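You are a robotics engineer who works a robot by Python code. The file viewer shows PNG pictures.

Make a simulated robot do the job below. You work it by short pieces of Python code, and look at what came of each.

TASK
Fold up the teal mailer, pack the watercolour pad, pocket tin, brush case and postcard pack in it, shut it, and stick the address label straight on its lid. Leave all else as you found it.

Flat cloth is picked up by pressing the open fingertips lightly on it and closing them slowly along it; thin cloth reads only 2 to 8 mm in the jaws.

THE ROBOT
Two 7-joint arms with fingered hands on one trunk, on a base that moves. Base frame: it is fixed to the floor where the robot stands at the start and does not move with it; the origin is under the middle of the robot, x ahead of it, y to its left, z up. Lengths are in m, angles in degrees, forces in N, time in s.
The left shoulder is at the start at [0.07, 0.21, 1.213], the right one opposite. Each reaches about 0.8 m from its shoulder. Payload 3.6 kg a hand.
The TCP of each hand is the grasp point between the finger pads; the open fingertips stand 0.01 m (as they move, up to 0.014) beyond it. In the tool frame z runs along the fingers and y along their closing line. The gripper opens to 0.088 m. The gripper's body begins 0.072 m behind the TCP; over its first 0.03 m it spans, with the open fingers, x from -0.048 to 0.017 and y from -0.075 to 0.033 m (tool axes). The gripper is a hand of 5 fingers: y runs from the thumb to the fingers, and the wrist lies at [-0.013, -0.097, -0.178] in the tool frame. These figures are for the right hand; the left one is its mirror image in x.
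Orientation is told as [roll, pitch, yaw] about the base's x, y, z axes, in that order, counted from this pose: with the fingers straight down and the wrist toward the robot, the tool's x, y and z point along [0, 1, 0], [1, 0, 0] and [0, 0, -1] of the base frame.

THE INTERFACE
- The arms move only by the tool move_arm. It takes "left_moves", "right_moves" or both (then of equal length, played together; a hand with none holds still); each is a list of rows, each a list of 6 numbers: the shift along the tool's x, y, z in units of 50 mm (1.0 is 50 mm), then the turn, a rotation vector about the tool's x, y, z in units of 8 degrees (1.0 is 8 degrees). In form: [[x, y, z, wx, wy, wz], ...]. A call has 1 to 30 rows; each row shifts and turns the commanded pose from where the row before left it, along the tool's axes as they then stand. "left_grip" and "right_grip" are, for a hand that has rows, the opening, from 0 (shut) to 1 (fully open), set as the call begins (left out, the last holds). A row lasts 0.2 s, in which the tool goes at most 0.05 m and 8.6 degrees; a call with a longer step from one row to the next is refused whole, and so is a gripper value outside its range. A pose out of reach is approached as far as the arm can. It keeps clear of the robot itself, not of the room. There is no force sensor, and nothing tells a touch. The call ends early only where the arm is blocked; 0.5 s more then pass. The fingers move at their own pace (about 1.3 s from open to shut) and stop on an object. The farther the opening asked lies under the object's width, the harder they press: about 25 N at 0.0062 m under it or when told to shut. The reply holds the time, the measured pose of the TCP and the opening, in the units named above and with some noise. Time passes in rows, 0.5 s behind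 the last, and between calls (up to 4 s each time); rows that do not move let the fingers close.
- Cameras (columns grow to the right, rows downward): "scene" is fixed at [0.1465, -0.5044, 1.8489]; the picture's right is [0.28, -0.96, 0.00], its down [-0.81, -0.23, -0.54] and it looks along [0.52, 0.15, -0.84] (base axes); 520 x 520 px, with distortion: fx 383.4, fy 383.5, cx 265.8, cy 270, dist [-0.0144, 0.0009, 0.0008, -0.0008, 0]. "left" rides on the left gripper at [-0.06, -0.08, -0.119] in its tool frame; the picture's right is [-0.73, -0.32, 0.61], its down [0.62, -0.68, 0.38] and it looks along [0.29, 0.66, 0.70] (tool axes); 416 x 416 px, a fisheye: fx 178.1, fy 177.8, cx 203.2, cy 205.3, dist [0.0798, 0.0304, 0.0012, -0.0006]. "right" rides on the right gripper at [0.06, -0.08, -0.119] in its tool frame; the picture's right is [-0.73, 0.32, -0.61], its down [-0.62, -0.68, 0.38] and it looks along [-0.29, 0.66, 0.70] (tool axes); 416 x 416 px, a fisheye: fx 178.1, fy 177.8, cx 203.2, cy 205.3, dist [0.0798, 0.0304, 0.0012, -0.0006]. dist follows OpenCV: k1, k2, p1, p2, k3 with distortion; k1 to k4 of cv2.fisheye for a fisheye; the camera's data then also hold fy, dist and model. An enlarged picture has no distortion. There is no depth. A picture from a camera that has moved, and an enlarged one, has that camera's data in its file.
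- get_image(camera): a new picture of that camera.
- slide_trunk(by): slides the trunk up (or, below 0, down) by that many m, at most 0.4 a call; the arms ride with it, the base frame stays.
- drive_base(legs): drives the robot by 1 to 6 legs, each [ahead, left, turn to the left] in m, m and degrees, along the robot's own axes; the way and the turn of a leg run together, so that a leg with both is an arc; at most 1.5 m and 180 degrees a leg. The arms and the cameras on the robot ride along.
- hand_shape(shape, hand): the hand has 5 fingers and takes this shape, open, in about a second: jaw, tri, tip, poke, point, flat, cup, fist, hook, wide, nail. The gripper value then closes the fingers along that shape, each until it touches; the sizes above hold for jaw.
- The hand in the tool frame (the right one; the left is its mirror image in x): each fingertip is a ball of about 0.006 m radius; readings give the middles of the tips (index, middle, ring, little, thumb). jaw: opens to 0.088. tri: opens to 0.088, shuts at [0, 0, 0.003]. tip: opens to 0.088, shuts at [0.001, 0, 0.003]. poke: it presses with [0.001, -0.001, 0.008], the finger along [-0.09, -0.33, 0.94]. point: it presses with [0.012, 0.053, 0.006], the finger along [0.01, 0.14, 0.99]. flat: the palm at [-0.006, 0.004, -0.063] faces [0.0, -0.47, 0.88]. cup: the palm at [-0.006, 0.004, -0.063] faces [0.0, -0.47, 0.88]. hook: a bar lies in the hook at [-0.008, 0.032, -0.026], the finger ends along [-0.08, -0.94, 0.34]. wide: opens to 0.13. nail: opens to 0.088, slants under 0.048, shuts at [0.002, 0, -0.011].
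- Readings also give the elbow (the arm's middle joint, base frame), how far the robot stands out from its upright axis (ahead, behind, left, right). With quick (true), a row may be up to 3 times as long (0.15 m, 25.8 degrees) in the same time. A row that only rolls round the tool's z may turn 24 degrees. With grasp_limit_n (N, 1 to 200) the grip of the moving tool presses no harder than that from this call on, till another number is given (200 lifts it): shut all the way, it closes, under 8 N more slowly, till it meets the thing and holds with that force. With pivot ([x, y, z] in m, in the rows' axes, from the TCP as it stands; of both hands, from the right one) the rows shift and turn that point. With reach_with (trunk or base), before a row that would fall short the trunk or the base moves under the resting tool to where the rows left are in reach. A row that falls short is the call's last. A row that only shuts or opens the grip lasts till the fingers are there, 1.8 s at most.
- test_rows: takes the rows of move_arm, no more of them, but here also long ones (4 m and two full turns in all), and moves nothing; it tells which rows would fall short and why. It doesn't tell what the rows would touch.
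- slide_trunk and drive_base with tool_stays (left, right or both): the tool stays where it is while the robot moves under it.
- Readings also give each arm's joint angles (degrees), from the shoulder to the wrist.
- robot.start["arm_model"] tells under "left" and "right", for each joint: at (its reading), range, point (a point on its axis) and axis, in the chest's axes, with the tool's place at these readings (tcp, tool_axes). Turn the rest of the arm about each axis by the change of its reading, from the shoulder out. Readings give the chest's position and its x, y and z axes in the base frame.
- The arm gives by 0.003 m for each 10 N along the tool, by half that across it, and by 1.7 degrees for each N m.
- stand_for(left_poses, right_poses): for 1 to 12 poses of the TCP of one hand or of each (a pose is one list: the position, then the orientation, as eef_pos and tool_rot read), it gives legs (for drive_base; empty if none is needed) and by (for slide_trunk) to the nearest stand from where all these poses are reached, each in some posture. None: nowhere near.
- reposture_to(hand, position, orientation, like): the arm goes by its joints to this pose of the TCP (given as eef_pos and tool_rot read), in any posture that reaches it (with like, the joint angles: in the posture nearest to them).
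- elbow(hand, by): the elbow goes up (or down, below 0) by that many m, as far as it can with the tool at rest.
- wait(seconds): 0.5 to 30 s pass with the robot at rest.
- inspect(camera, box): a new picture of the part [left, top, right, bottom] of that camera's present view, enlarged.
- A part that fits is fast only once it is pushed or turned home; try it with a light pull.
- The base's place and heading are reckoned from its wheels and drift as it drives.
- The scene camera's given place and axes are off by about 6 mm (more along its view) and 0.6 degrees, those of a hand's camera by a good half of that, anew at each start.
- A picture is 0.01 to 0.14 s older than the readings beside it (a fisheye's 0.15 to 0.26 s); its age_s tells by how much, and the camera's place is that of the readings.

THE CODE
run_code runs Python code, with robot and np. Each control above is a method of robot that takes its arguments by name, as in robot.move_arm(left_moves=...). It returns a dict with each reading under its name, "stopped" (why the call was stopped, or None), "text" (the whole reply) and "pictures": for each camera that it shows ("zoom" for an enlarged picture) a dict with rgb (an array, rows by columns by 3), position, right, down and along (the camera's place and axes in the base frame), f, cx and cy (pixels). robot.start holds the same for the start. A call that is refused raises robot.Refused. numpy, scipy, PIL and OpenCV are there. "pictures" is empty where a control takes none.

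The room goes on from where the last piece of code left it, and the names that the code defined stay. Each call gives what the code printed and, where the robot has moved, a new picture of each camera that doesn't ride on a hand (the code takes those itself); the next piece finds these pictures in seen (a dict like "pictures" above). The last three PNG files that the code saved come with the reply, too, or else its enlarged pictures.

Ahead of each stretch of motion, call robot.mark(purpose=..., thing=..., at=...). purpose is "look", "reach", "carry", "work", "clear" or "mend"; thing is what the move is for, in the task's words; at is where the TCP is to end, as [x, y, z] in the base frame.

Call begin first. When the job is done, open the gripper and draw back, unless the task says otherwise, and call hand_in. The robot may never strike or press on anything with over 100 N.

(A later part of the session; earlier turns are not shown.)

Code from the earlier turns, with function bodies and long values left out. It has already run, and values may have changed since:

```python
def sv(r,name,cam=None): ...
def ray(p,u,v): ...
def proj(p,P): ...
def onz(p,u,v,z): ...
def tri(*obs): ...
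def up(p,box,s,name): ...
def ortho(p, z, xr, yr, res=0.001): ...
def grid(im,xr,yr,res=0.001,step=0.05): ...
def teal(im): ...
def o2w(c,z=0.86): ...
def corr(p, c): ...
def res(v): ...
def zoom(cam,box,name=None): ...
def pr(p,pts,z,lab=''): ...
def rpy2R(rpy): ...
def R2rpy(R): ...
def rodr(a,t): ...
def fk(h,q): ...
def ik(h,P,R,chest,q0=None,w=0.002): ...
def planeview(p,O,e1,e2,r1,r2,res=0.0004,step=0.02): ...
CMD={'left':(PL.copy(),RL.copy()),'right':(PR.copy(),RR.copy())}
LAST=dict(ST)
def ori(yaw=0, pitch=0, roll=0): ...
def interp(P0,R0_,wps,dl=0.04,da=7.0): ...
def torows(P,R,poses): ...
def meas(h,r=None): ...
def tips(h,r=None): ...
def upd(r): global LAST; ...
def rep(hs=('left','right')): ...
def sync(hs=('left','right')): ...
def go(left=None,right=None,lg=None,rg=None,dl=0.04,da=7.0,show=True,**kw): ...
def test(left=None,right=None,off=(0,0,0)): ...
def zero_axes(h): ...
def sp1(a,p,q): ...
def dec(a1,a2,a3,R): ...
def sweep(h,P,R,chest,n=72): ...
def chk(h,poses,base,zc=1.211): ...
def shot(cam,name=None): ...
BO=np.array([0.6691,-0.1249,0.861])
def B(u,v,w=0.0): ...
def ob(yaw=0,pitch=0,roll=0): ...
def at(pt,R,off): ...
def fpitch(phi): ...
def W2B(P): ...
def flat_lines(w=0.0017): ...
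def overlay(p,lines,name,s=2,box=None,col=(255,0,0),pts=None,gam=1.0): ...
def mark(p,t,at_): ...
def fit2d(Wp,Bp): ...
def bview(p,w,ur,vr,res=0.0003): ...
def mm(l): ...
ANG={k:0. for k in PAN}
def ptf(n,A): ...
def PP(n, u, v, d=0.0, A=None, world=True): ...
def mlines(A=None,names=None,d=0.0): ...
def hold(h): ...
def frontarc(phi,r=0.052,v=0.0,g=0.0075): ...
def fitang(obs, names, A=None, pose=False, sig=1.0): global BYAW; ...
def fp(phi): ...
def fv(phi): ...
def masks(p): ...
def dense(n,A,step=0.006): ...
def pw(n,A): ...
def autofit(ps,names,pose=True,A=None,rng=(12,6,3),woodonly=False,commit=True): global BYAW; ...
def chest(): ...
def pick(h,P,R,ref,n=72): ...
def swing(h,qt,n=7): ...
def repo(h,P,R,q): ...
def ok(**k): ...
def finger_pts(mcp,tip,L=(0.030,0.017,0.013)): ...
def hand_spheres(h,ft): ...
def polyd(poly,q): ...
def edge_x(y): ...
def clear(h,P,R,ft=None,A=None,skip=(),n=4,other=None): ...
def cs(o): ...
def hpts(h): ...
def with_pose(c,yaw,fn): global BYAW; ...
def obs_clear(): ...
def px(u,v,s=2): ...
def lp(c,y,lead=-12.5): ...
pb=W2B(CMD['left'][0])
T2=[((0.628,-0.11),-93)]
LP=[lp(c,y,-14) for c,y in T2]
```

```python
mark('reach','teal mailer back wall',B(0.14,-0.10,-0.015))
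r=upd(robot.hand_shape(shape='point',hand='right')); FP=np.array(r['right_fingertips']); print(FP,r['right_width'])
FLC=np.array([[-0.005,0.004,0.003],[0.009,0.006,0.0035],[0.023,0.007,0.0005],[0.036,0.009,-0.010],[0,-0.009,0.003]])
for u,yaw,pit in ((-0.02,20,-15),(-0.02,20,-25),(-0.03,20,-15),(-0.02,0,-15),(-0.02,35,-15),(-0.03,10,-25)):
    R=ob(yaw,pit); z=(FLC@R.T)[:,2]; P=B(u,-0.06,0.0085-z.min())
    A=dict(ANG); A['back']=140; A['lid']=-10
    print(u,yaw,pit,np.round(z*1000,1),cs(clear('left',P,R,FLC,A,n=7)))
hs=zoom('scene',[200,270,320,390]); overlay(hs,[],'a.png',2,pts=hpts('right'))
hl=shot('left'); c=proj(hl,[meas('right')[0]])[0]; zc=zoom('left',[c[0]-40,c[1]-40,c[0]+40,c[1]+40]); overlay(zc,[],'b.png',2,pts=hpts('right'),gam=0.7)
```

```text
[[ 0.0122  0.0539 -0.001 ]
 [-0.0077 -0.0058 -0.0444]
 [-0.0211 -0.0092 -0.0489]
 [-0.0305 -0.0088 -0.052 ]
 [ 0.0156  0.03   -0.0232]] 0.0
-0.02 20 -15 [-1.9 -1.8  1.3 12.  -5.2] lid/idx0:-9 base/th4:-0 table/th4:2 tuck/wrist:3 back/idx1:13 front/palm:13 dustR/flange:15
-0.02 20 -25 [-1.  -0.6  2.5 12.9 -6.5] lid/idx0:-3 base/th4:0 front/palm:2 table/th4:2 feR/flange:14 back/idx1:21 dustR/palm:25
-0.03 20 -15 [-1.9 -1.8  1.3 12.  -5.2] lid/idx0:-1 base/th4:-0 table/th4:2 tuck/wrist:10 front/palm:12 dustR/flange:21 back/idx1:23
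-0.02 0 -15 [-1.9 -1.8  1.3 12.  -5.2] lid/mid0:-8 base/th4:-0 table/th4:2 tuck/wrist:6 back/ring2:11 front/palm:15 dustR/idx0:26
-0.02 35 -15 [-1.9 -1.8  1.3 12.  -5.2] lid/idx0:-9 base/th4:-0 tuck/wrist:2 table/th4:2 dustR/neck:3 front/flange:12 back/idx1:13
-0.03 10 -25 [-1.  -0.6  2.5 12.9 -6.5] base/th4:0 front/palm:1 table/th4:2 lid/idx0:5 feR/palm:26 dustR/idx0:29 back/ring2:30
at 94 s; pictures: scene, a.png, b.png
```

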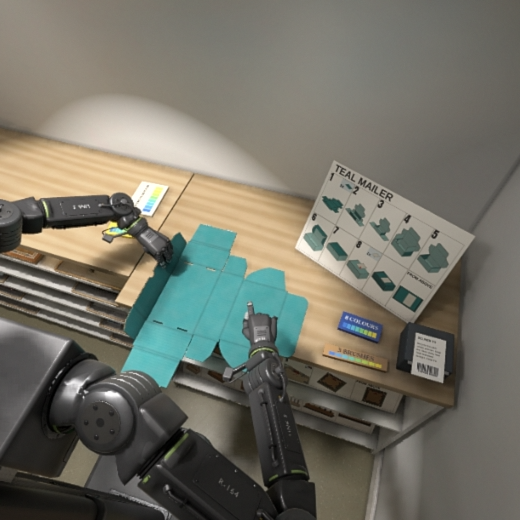

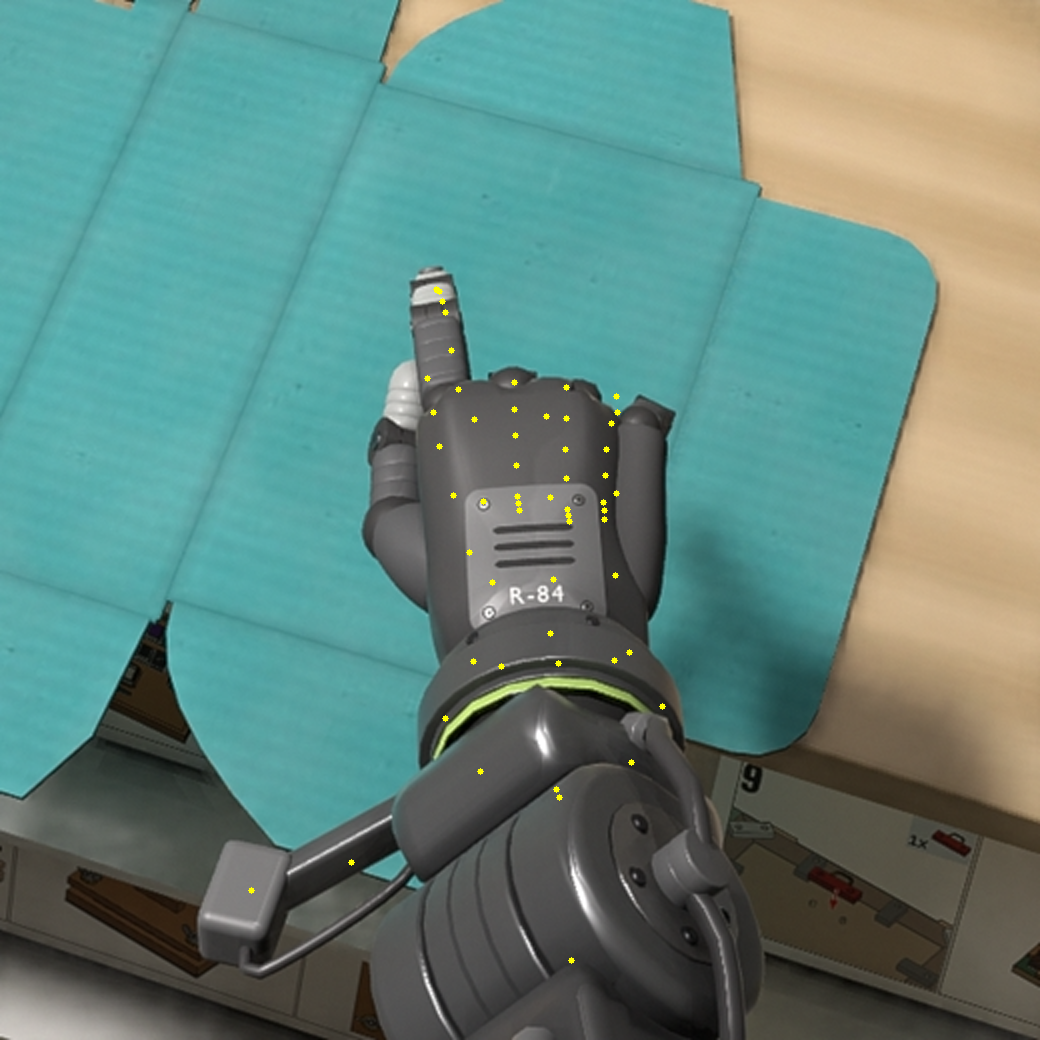

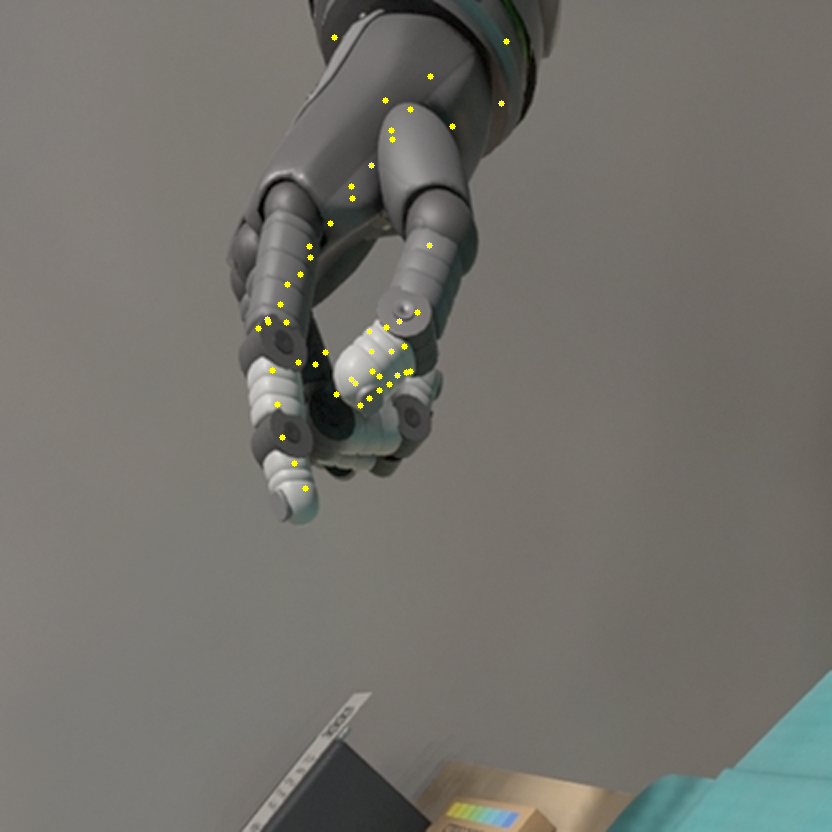

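```python
PT=FP[0].copy()
RLh=ob(15,-12); PLh=B(-0.032,-0.06,0.0085-(FLC@RLh.T)[:,2].min())
def backpt(phi,v,r=0.068,g=0.0075):
    A=dict(ANG); A['back']=phi
    return PP('back',0.0715+r,v,-g,A)
KEY=[(0,-0.095,(20,-72,0)),(15,-0.09,(20,-68,0)),(30,-0.08,(20,-62,0)),(50,-0.072,(22,-52,5)),(70,-0.07,(25,-44,12)),(90,-0.07,(27,-38,20)),(110,-0.07,(27,-32,28)),(125,-0.07,(25,-28,33)),(142,-0.07,(22,-24,36))]
PB=[]
for phi,v,o in KEY:
    A=dict(ANG); A['back']=phi; A['lid']=0 if phi<130 else -15
    P,R=at(backpt(phi,v),ori(*o),PT); PB.append((P,R))
    print(phi,cs(clear('right',P,R,FP,A,skip=('idx6',),n=5,other=(PLh,RLh,FLC))))
chk('right',PB,(0.152,-0.05),1.283)
chk('left',[(PLh,RLh)],(0.152,-0.05),1.283)
```

```text
0 back/idx4:-4 dustR/idx3:-3 beR/idx4:-3 lid/idx4:-1 table/idx6:4
15 back/idx4:-3 lid/idx4:-3 dustR/idx3:-3 beR/idx3:-0 table/idx6:6
30 lid/idx4:-3 back/idx4:-3 dustR/idx2:-1 beR/idx2:5 table/ring2:20
50 lid/idx4:-0 back/idx5:-0 dustR/idx2:5 beR/th4:13 table/ring2:27
70 back/idx5:2 lid/idx5:2 dustR/th4:15 beR/th4:17 table/ring4:40
90 back/idx5:4 lid/idx5:4 dustR/th4:20 beR/th4:22 table/ring4:46
110 back/idx5:6 lid/idx5:6 dustR/th4:25 beR/th3:25 table/lit4:44
125 back/idx5:6 lid/idx5:8 beR/th2:22 dustR/th4:27 table/lit4:38
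142 back/idx5:6 lid/idx5:9 beR/th2:17 base/ring2:26 oth_idx1/idx6:26
   [ 0.523 -0.265  0.803] [ -0. -72.  20.] mg 10 q [ -18.    2.   14.   64.  149.  -71. -151.] elb [ 0.16 -0.28  0.98] wr [ 0.34 -0.35  0.77]
   [ 0.525 -0.266  0.823] [ -0. -68.  20.] mg 19 q [ -23.    1.   15.   76.  145.  -62. -145.] elb [ 0.13 -0.27  0.99] wr [ 0.34 -0.35  0.8 ]
   [ 0.53  -0.263  0.842] [  0. -62.  20.] mg 22 q [ -28.    2.   12.   89.  142.  -49. -139.] elb [ 0.11 -0.28  1.  ] wr [ 0.34 -0.34  0.84]
   [ 0.532 -0.253  0.866] [  5. -52.  22.] mg 35 q [-31.  32. -11. 103.   2.  25.  22.] elb [ 0.11 -0.42  1.04] wr [ 0.36 -0.35  0.9 ]
   [ 0.531 -0.237  0.884] [ 12. -44.  25.] mg 34 q [-15.  59. -40. 110.  58.  25. -12.] elb [ 0.2  -0.52  1.11] wr [ 0.38 -0.36  0.94]
   [ 0.53  -0.216  0.893] [ 20. -38.  27.] mg 32 q [ 11.  68. -68. 112.  68.  25.  -7.] elb [ 0.26 -0.53  1.15] wr [ 0.41 -0.36  0.96]
   [ 0.527 -0.193  0.895] [ 28. -32.  27.] mg 32 q [ 38.  68. -96. 112.  74.  25.   0.] elb [ 0.31 -0.53  1.17] wr [ 0.43 -0.35  0.97]
   [ 0.524 -0.175  0.891] [ 33. -28.  25.] mg 32 q [ 39.  65. -97. 112.  76.  22.   3.] elb [ 0.32 -0.53  1.16] wr [ 0.43 -0.34  0.97]
   [ 0.521 -0.157  0.881] [ 36. -24.  22.] mg 32 q [  48.   61. -108.  112.   91.   24.   -4.] elb [ 0.34 -0.52  1.16] wr [ 0.43 -0.32  0.97]
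   [ 0.571 -0.077  0.875] [ -0. -12. -76.] mg 44 q [ 43.  33. -78. 100.  63. -34. -18.] elb [0.41 0.3  1.09] wr [0.55 0.05 1.03]
at 94 s; pictures: none, as the robot has not moved
```

```python
def pathclear(h,wps,ft=None,A=None,skip=(),other=None):
    ps=interp(*CMD[h],wps,0.01,3); res=[clear(h,P,R,ft,A,skip,n=1,other=other)[0]+(i,) for i,(P,R) in enumerate(ps)]
    m=min(res); return f'{m[1]}/{m[2]}:{m[0]*1000:.0f} at {m[3]}/{len(ps)}'
Pl,Rl=CMD['left']
R0r=ori(20,-72)
rw=[at([0.47,-0.29,0.93],ori(20,-55),PT)+(0.03,),at([0.455,-0.275,0.85],R0r,PT)+(0.03,),at([0.47,-0.268,0.835],R0r,PT)+(0.02,),at(backpt(0,-0.096,g=0.019),R0r,PT)+(0.02,)]
lw=[(Pl-Rl[:,2]*0.045,Rl,0.02),(PLh+[0.01,0.0,0.095],RLh,0.03),(PLh+[0,0,0.03],RLh,0.03)]
print(pathclear('right',rw,FP)); print(pathclear('left',lw[1:],FLC))
print(test(left=lw,right=[rw[0],rw[1],rw[3]])[:200])
print(test(right=rw+PB)[:200])
```

```text
table/idx6:5 at 20/21
front/th2:-7 at 1/14
every row is in reach
left fingertips at the last pose, as now bent (base frame): [[0.569, -0.083, 0.902], [0.583, -0.076, 0.902], [0.593, -0.07, 0.905], [0.607, -0.067, 0.915], [0.571, -0.071, 0.901]
every row is in reach
right fingertips at the last pose, as now bent (base frame): [[0.56, -0.132, 0.91], [0.516, -0.195, 0.906], [0.52, -0.207, 0.902], [0.525, -0.216, 0.899], [0.535, -0.154, 0.917]]
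at 94 s; pictures: scene
```

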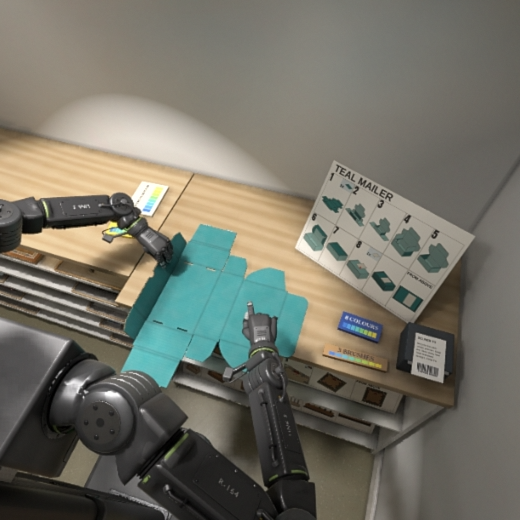

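```python
mark('clear','teal mailer front wall',lw[0][0])
go(left=[(Pl,Rl),(Pl,Rl),lw[0]],right=rw[:1],lg=0.35,show=False)
mark('reach','teal mailer back wall',rw[-1][0])
go(left=lw[1:],right=rw[1:],lg=0.0)
FL=np.array(LAST['left_fingertips']); print(FL,W2B(tips('left')),W2B(tips('right'))[0])
zs=zoom('scene',[90,190,330,430]); autofit([zs],[],rng=(10,6,3)); overlay(zs,mlines(),'a.png',2)
hr=shot('right'); overlay(hr,mlines(),'b.png',2,gam=0.7)
```

```text
left pos [ 0.5743 -0.0758  0.9056] rpy [0.3, -12.2, -76.0] err mm [3.4 1.5 0.8] deg [-0.1 -0.3 -0.2] w 0.0 q [92.5, 21.1, -137.7, 104.7, -36.9, -9.9, 122.7]
right pos [ 0.5228 -0.2647  0.7926] rpy [0.8, -71.9, 19.0] err mm [0.6 0.4 0.7] deg [ 0.2  0.2 -0.2] w 0.0 q [-17.7, 12.9, -4.9, 61.6, -7.3, 68.6, 16.7]
t 98.1 stopped None chest [0.1536, -0.0511, 1.2816] base [0.1546, -0.0508, -0.1]
[[-0.005   0.0055  0.0036]
 [ 0.0114 -0.0011  0.0018]
 [ 0.0231  0.0022 -0.0003]
 [ 0.035   0.005  -0.0098]
 [ 0.0012  0.0027  0.0007]] [[-0.0263 -0.0599  0.0417]
 [-0.0371 -0.0458  0.0422]
 [-0.0374 -0.0338  0.045 ]
 [-0.0397 -0.0221  0.0549]
 [-0.0311 -0.0548  0.044 ]] [ 0.1395 -0.0937 -0.0188]
{} [ 0.6307 -0.1091  0.8615] -91.24 n 303 med 0.50
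at 98 s; pictures: scene, a.png, b.png
```

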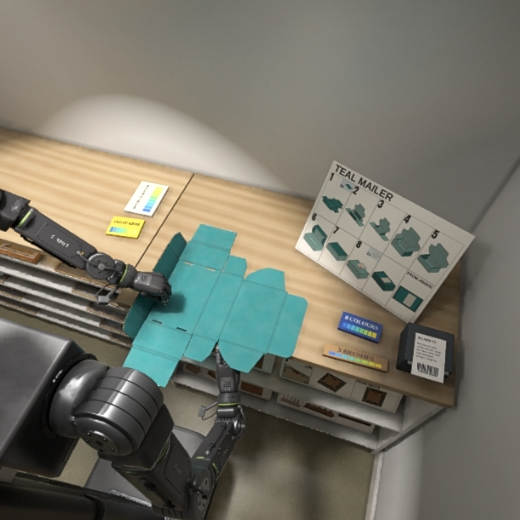

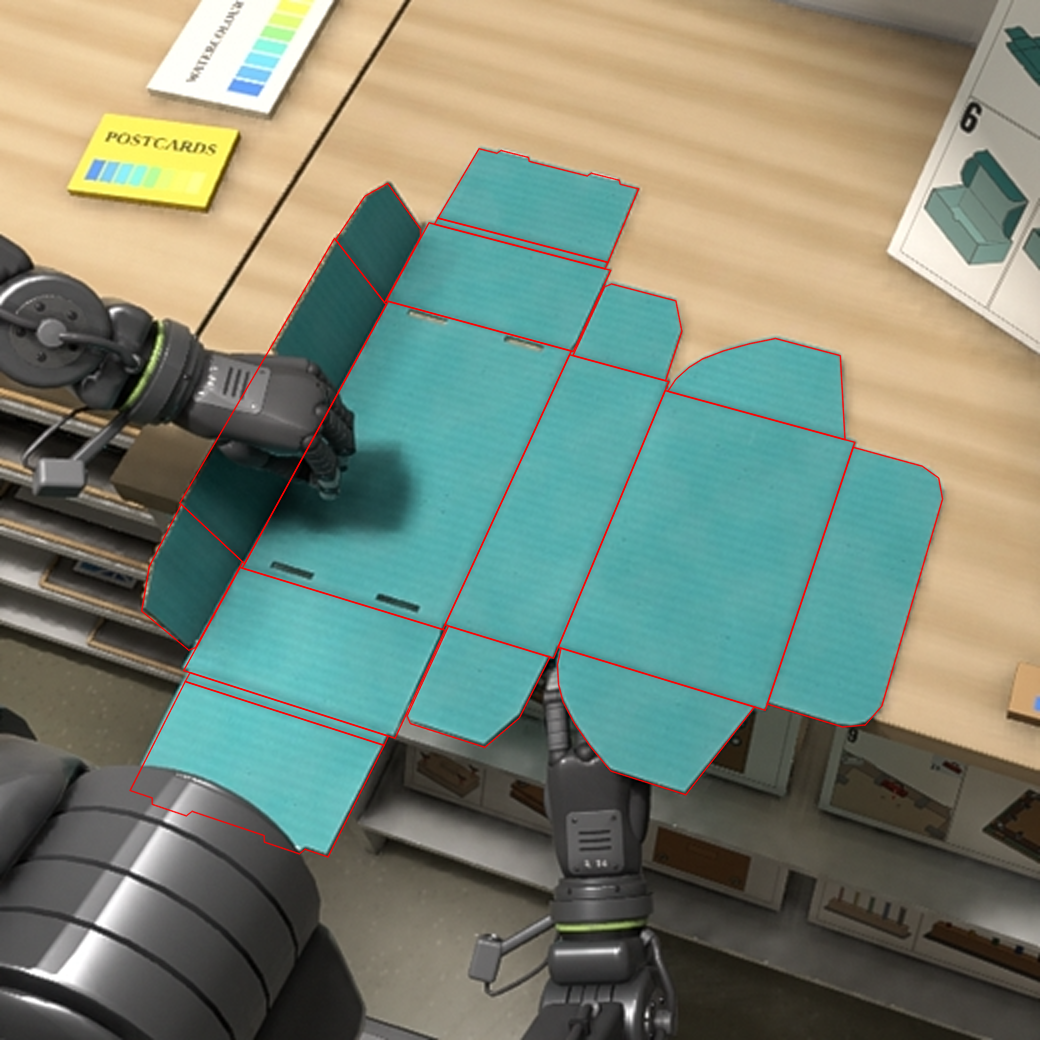

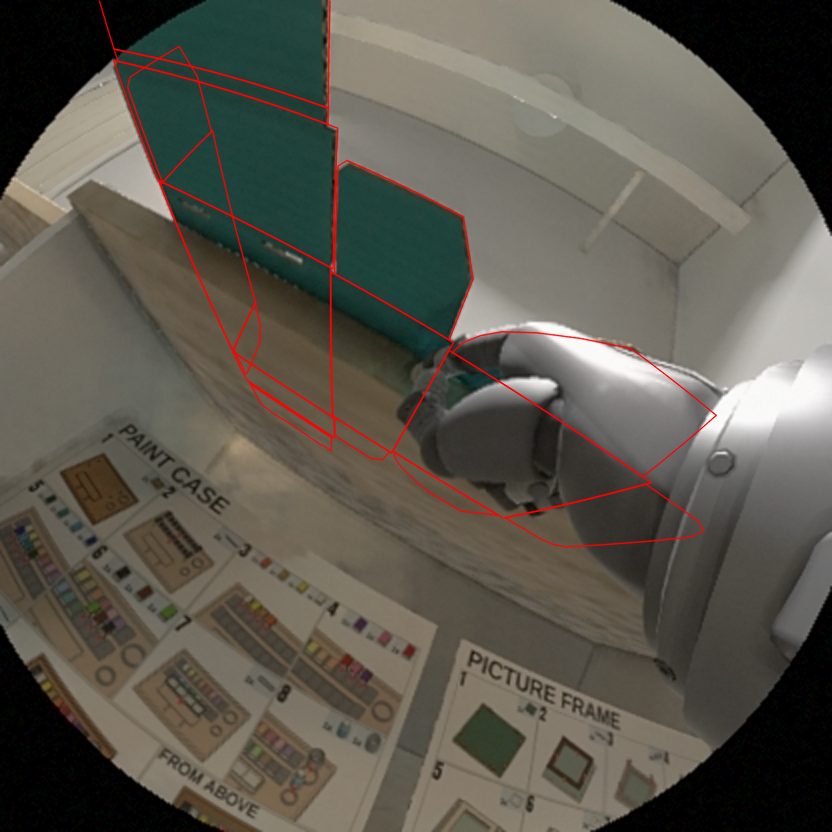

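```python
P,R=CMD['left']
mark('work','teal mailer',P-[0,0,0.04])
go(left=[(P-[0,0,0.028],R,0.015),(P-[0,0,0.040],R,0.006)])
print(W2B(tips('left')))
PB=[at(backpt(phi,v),ori(*o),PT) for phi,v,o in KEY]
mark('work','teal mailer back wall',PB[4][0])
go(left=hold('left'),right=PB[:5],dl=0.01,da=5)
print(W2B(tips('right'))[0],W2B(backpt(70,-0.07)),W2B(tips('left'))[0])
ANG['back']=70
zs=zoom('scene',[90,150,330,390]); overlay(zs,mlines(),'a.png',2)
hl=shot('left'); overlay(hl,mlines(),'b.png',2,gam=0.7)
```

```text
left pos [ 0.574  -0.0785  0.8709] rpy [0.3, -12.3, -76.0] err mm [ 3.1 -1.2  6.1] deg [-0.2 -0.4 -0.2] w 0.0 q [84.7, 21.5, -134.7, 99.0, -39.6, -8.7, 120.1]
t 99.3 stopped None chest [0.1518, -0.0503, 1.2827] base [0.1546, -0.0508, -0.1]
[[-0.0301 -0.0629  0.0077]
 [-0.0364 -0.0501  0.008 ]
 [-0.0334 -0.0345  0.0103]
 [-0.0359 -0.0229  0.0202]
 [-0.0208 -0.0534  0.015 ]]
left pos [ 0.5757 -0.0781  0.8707] rpy [0.4, -12.3, -76.0] err mm [ 4.8 -0.8  5.9] deg [-0.2 -0.5 -0.2] w 0.0 q [85.0, 21.6, -134.8, 99.1, -39.5, -8.7, 120.1]
right pos [ 0.5306 -0.2374  0.8822] rpy [11.9, -43.8, 24.7] err mm [ 0.  -2.1 -1.7] deg [-0.1  0.2 -0.4] w 0.0806 q [-28.5, 42.9, -15.1, 110.5, -4.5, 14.4, 40.1]
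t 102.5 stopped None chest [0.1539, -0.0527, 1.2812] base [0.1546, -0.0508, -0.1]
[ 0.1054 -0.0703  0.0576] [ 0.1018 -0.07    0.0623] [-0.0306 -0.0601  0.0088]
at 103 s; pictures: scene, a.png, b.png
```

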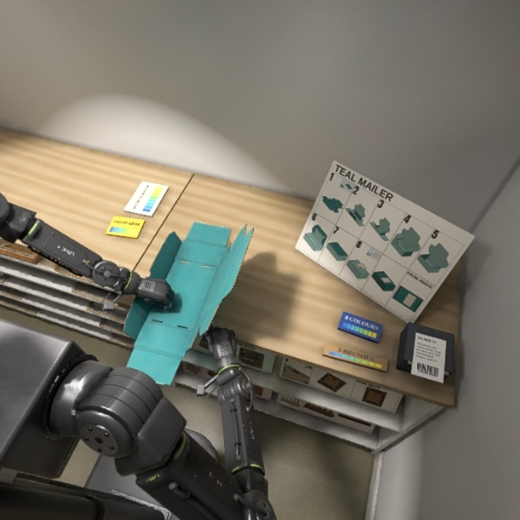

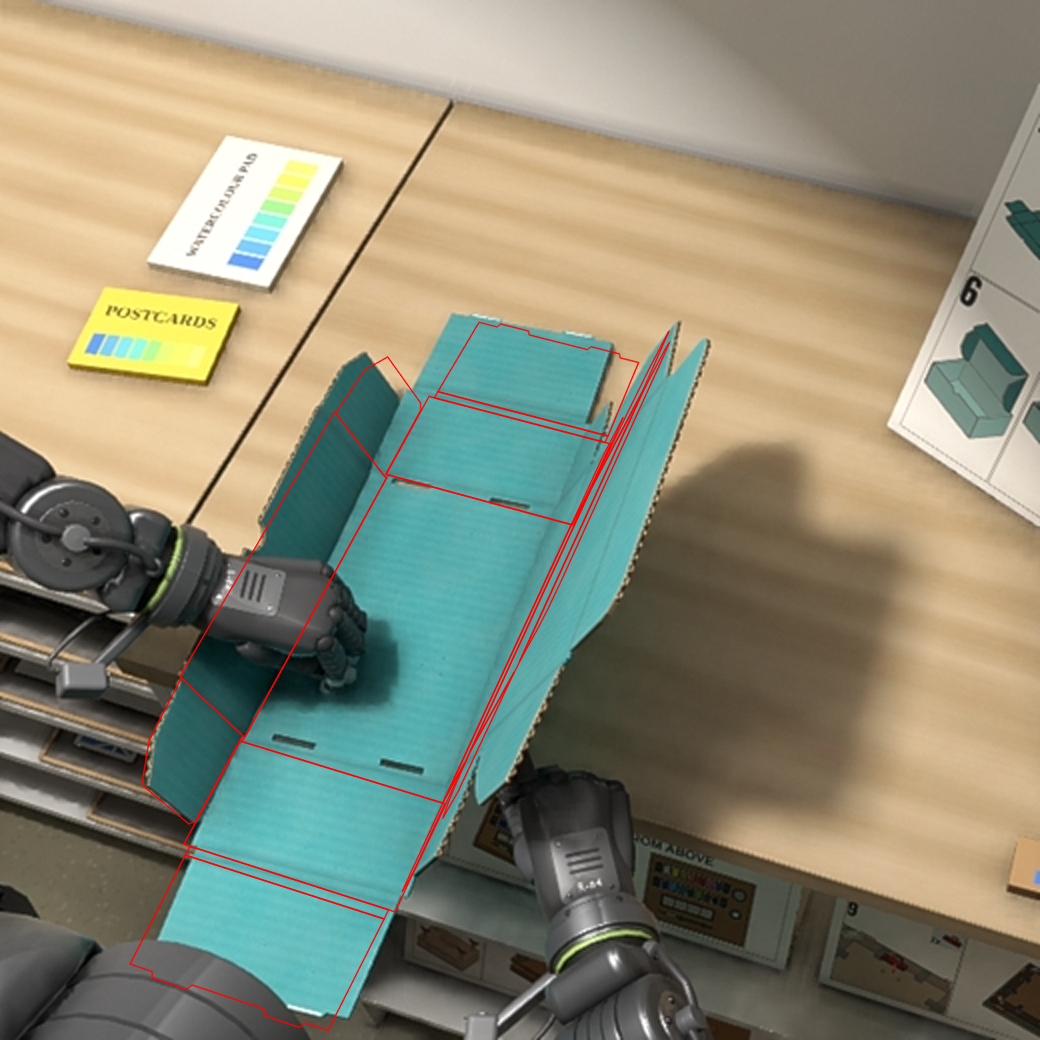

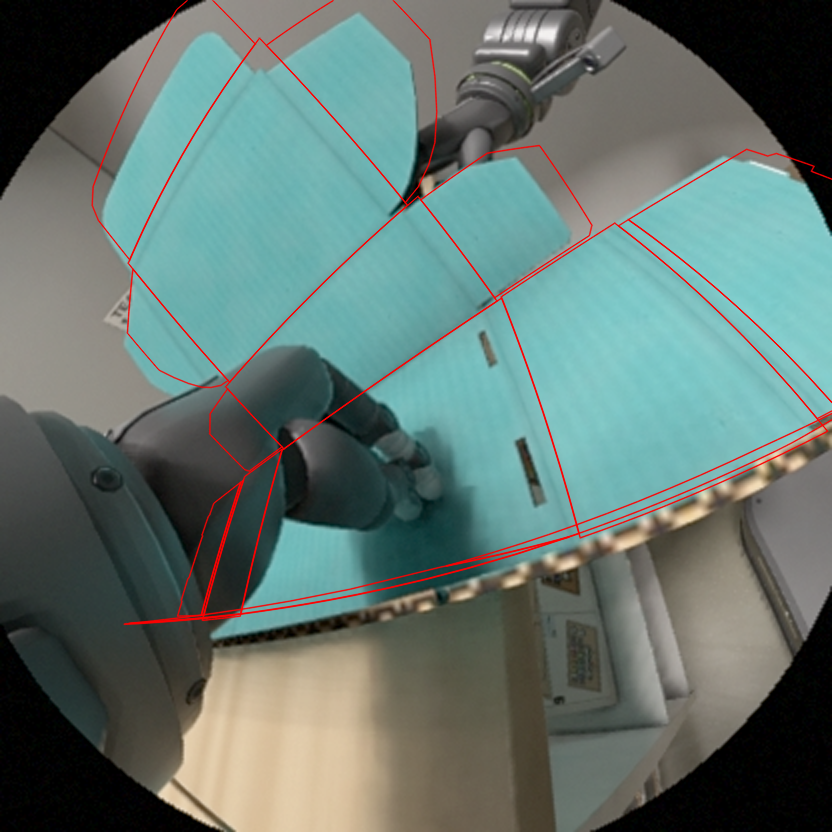

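```python
ANG['back']=66; ANG['lid']=-5
autofit([zs],['front'],rng=(15,8,3)); autofit([hl],['back','lid'],pose=False,rng=(15,8,3))
PB=[at(backpt(phi,v),ori(*o),PT) for phi,v,o in [(80,-0.066,(27,-41,16)),(95,-0.064,(28,-37,22)),(110,-0.064,(28,-32,28)),(125,-0.064,(27,-28,33)),(135,-0.064,(25,-26,35)),(146,-0.064,(24,-24,36))]]
mark('work','teal mailer back wall',PB[-1][0])
if ok(right=PB):
    go(left=hold('left'),right=PB[:3],dl=0.01,da=5)
    print(W2B(tips('right'))[0],W2B(backpt(110,-0.064)),W2B(tips('left'))[0])
    ANG['back']=107; ANG['lid']=3
    zs=zoom('scene',[90,150,330,390]); overlay(zs,mlines(),'a.png',2)
    hl=shot('left'); overlay(hl,mlines(),'b.png',2,gam=0.7)
```

```text
{'front': 72.6} [ 0.6359 -0.1015  0.8615] -87.65 n 243 med 0.68
{'back': 69.7, 'lid': -6.5} [ 0.6359 -0.1015  0.8615] -87.65 n 268 med 0.66
left pos [ 0.5755 -0.0771  0.8705] rpy [0.5, -12.1, -76.1] err mm [4.6 0.2 5.7] deg [ 0.  -0.5 -0.3] w 0.0 q [84.9, 21.5, -134.9, 99.1, -39.5, -8.9, 120.1]
right pos [ 0.5425 -0.19    0.8962] rpy [28.2, -32.0, 27.6] err mm [ 0.7 -1.7  1.4] deg [ 0.2  0.1 -0.3] w 0.0 q [0.5, 59.8, -45.9, 110.5, 1.5, 9.6, 62.4]
t 104.8 stopped None chest [0.1543, -0.0525, 1.2812] base [0.1546, -0.0508, -0.1]
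[ 0.0579 -0.0623  0.0696] [ 0.0553 -0.064   0.0675] [-0.0293 -0.0642  0.0084]
at 105 s; pictures: scene, a.png, b.png
```

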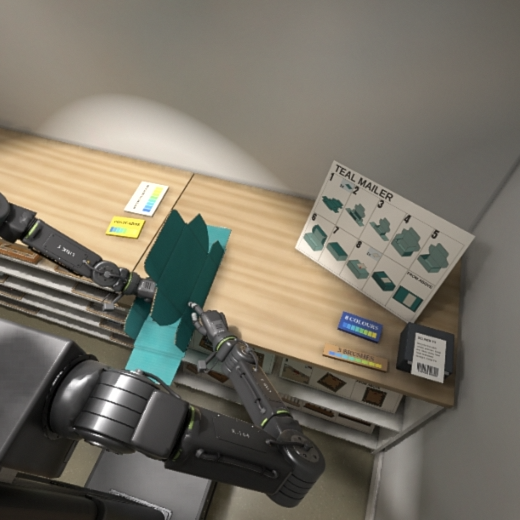

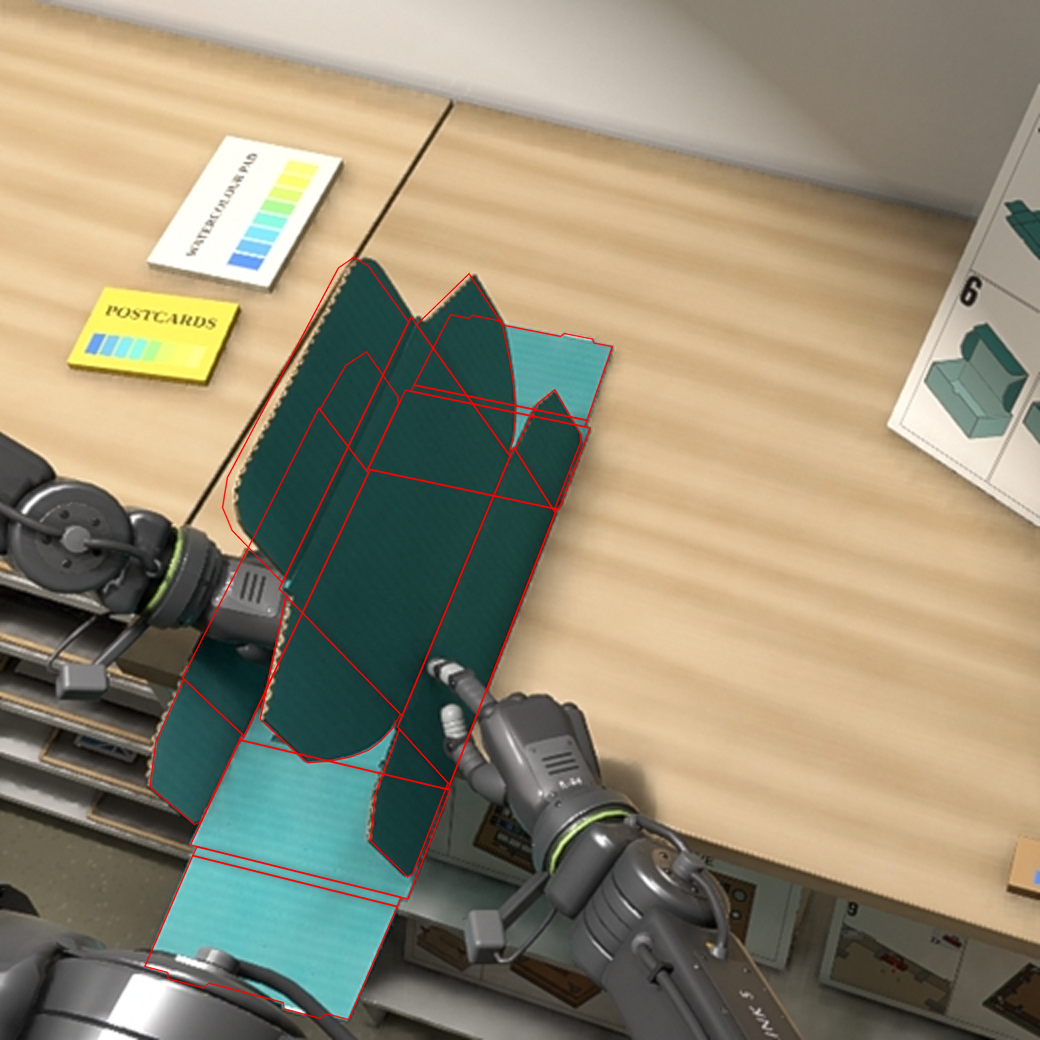

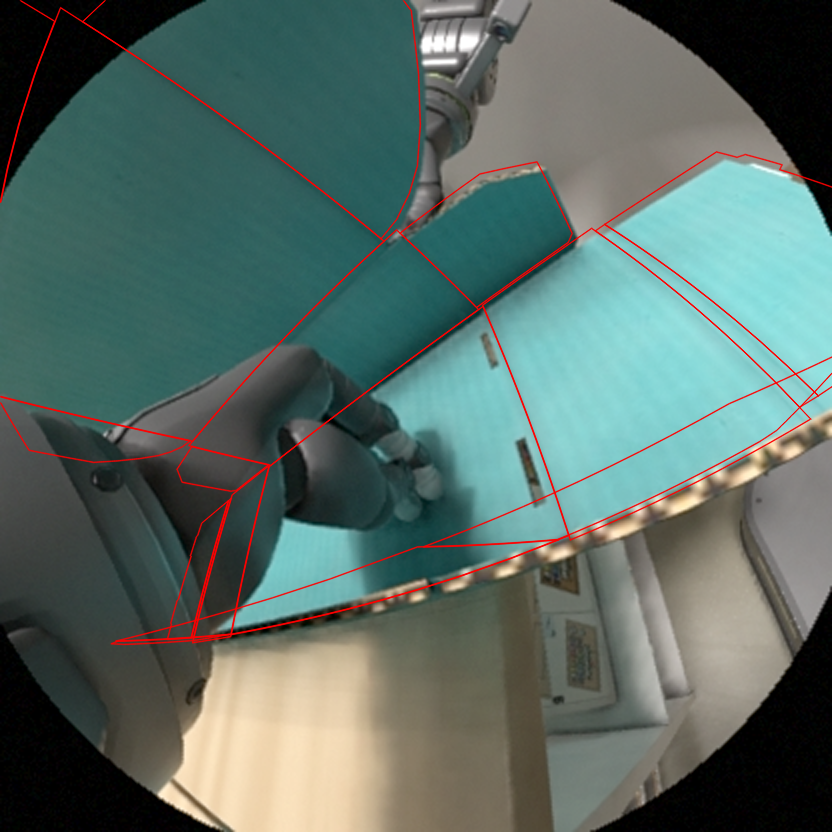

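```python
P,R=CMD['left']; R2=ob(12,-24); P2=B(*(W2B(P)+[-0.006,0,0.0]))
PB=[at(backpt(phi,v,r=0.066),ori(*o),PT) for phi,v,o in [(125,-0.064,(27,-28,33)),(135,-0.064,(25,-26,35)),(146,-0.064,(24,-22,36)),(157,-0.064,(22,-16,36))]]
A=dict(ANG); A['back']=155; A['lid']=-35
print(cs(clear('right',*PB[-1],FP,A,skip=('idx6',),n=6,other=(P2+[0,0,0.006],R2))))
print(cs(clear('left',P2+[0,0,0.006],R2,None,A,n=7)))
```

```text
back/idx5:4 lid/idx5:8 beR/th2:14 base/ring2:16 table/lit2:18 sideR/ring4:19
front/palm:-6 base/idx6:-0 lid/idx0:-0 table/idx6:2 feR/palm:20 dustR/idx0:24 back/th4:26
at 105 s; pictures: none, as the robot has not moved
```

```python
mark('work','teal mailer back wall',PB[-1][0])
if ok(right=PB,left=[(P2,R2)]*4):
    go(left=[(P2,R2)],right=PB,dl=0.008,da=4)
    print(W2B(tips('right'))[0],W2B(backpt(157,-0.064,r=0.066)),W2B(tips('left'))[0])
    ANG['back']=153; ANG['lid']=-32
    zs=zoom('scene',[90,150,330,390]); overlay(zs,mlines(),'a.png',2)
    PB2=[at(backpt(phi,v),ori(*o),PT) for phi,v,o in [(135,-0.064,(25,-26,35)),(110,-0.064,(28,-32,28)),(85,-0.064,(27,-39,18)),(65,-0.07,(26,-44,12)),(52,-0.08,(25,-48,8))]]
    mark('clear','teal mailer back wall',PB2[-1][0])
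    go(left=hold('left'),right=PB2,dl=0.012,da=5)
    ANG['back']=78; ANG['lid']=-8
    zs2=zoom('scene',[90,150,330,390]); overlay(zs2,mlines(),'b.png',2)
    hl=shot('left'); overlay(hl,mlines(),'c.png',2,gam=0.7)
```

```text
left pos [ 0.5739 -0.0705  0.8709] rpy [0.7, -24.5, -76.1] err mm [3.2 0.8 6.1] deg [-0.3 -0.7 -0.2] w 0.0 q [58.2, 36.9, -103.5, 97.0, -55.9, 4.1, 110.7]
right pos [ 0.5312 -0.1502  0.8793] rpy [36.7, -18.0, 21.0] err mm [ 1.2 -5.2  6.6] deg [ 1.4 -1.6 -0.8] w 0.0 q [15.7, 58.6, -63.8, 112.4, 5.8, -3.4, 74.7]
t 107.2 stopped None chest [0.1498, -0.0527, 1.2822] base [0.1546, -0.0509, -0.1]
[ 0.0186 -0.0627  0.0438] [ 0.0137 -0.064   0.0337] [-0.0358 -0.0655  0.0081]
left pos [ 0.574  -0.0702  0.8708] rpy [0.6, -24.3, -76.2] err mm [3.3 1.1 6. ] deg [-0.2 -0.6 -0.3] w 0.0 q [58.3, 36.6, -103.9, 96.7, -55.9, 4.0, 110.8]
right pos [ 0.5348 -0.2481  0.8685] rpy [7.9, -48.2, 25.2] err mm [-0.2  1.1 -1.1] deg [ 0.  -0.2  0.1] w 0.0805 q [-28.7, 36.1, -11.7, 104.0, -9.3, 21.9, 37.8]
t 111.1 stopped None chest [0.1527, -0.0509, 1.2841] base [0.1546, -0.0508, -0.1]
at 111 s; pictures: scene, a.png, b.png, c.png
```

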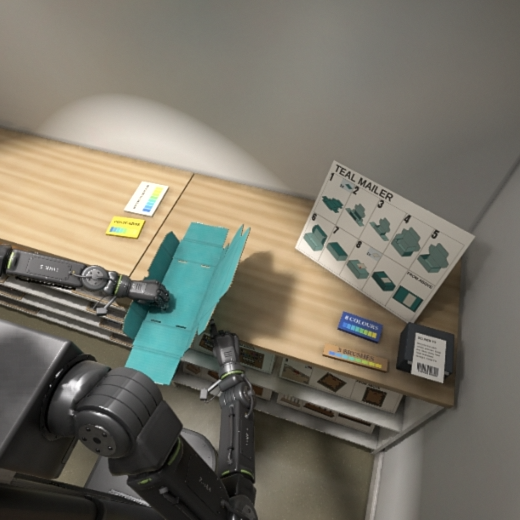

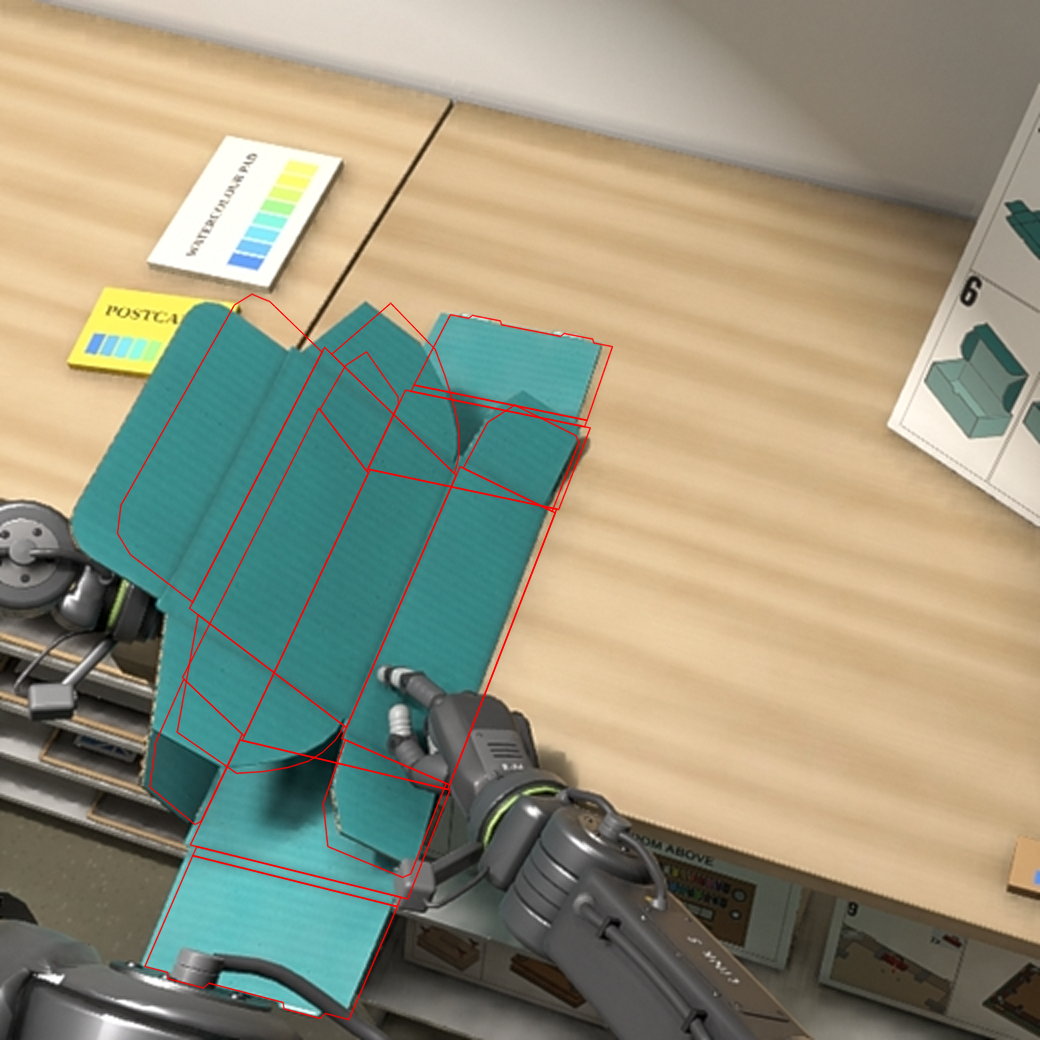

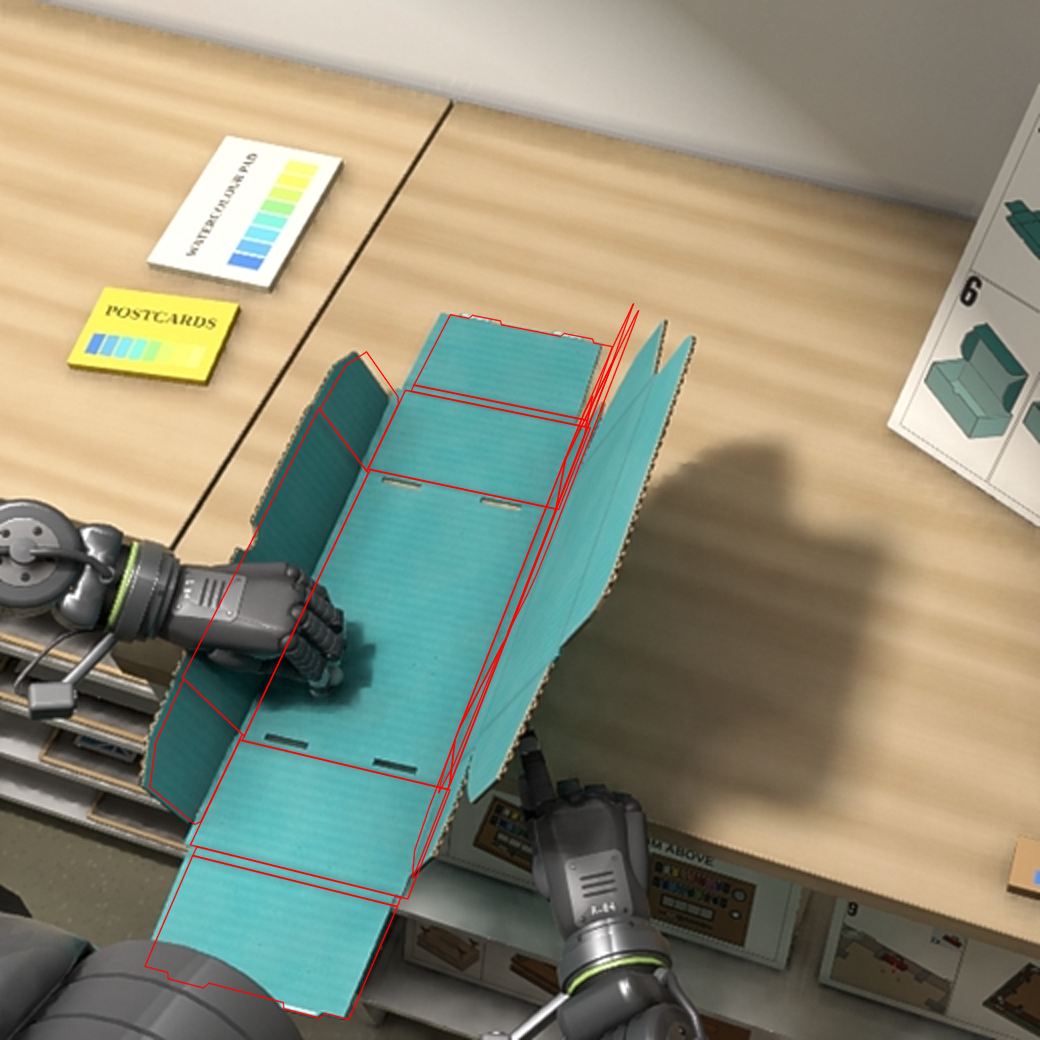

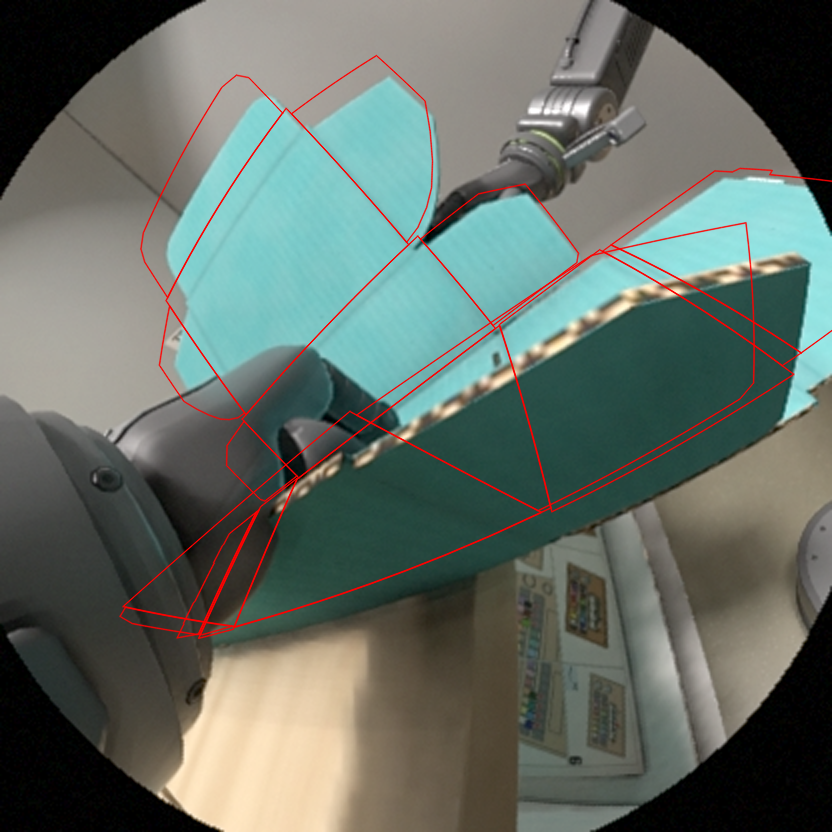

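```python
ANG['back']=70; ANG['lid']=-7; ANG['front']=66
autofit([zs2],['front'],rng=(12,6,3)); autofit([hl],['back','lid'],pose=False,rng=(15,8,3)); autofit([zs2],['back','lid'],pose=False,rng=(8,3),commit=False)
A=dict(ANG); A['back']=146; A['lid']=-16
A=autofit([zs],['back','lid','tuck'],pose=False,A=A,rng=(20,10,4),commit=False); overlay(zs,mlines(A),'a.png',2); overlay(zs2,mlines(),'b.png',2)
print(cs(clear('left',*meas('left'),None,A,n=7)))
print(cs(clear('left',*meas('left'),None,None,n=4)))
```

```text
{'front': 68.8} [ 0.634  -0.1004  0.8615] -87.26 n 245 med 0.62
{'back': 66.3, 'lid': -1.4} [ 0.634  -0.1004  0.8615] -87.26 n 139 med 0.93
{'back': 68.2, 'lid': -4.6} [ 0.634  -0.1004  0.8615] -87.26 n 231 med 0.55
{'back': 138.7, 'lid': -0.0, 'tuck': 1.2} [ 0.634  -0.1004  0.8615] -87.26 n 253 med 2.46
front/palm:-3 base/mid6:-0 table/mid6:2 lid/idx0:6 tuck/wrist:20 feR/palm:24 dustR/palm:30
front/palm:-3 base/mid6:-0 table/mid6:2 feR/palm:24
at 111 s; pictures: a.png, b.png
```

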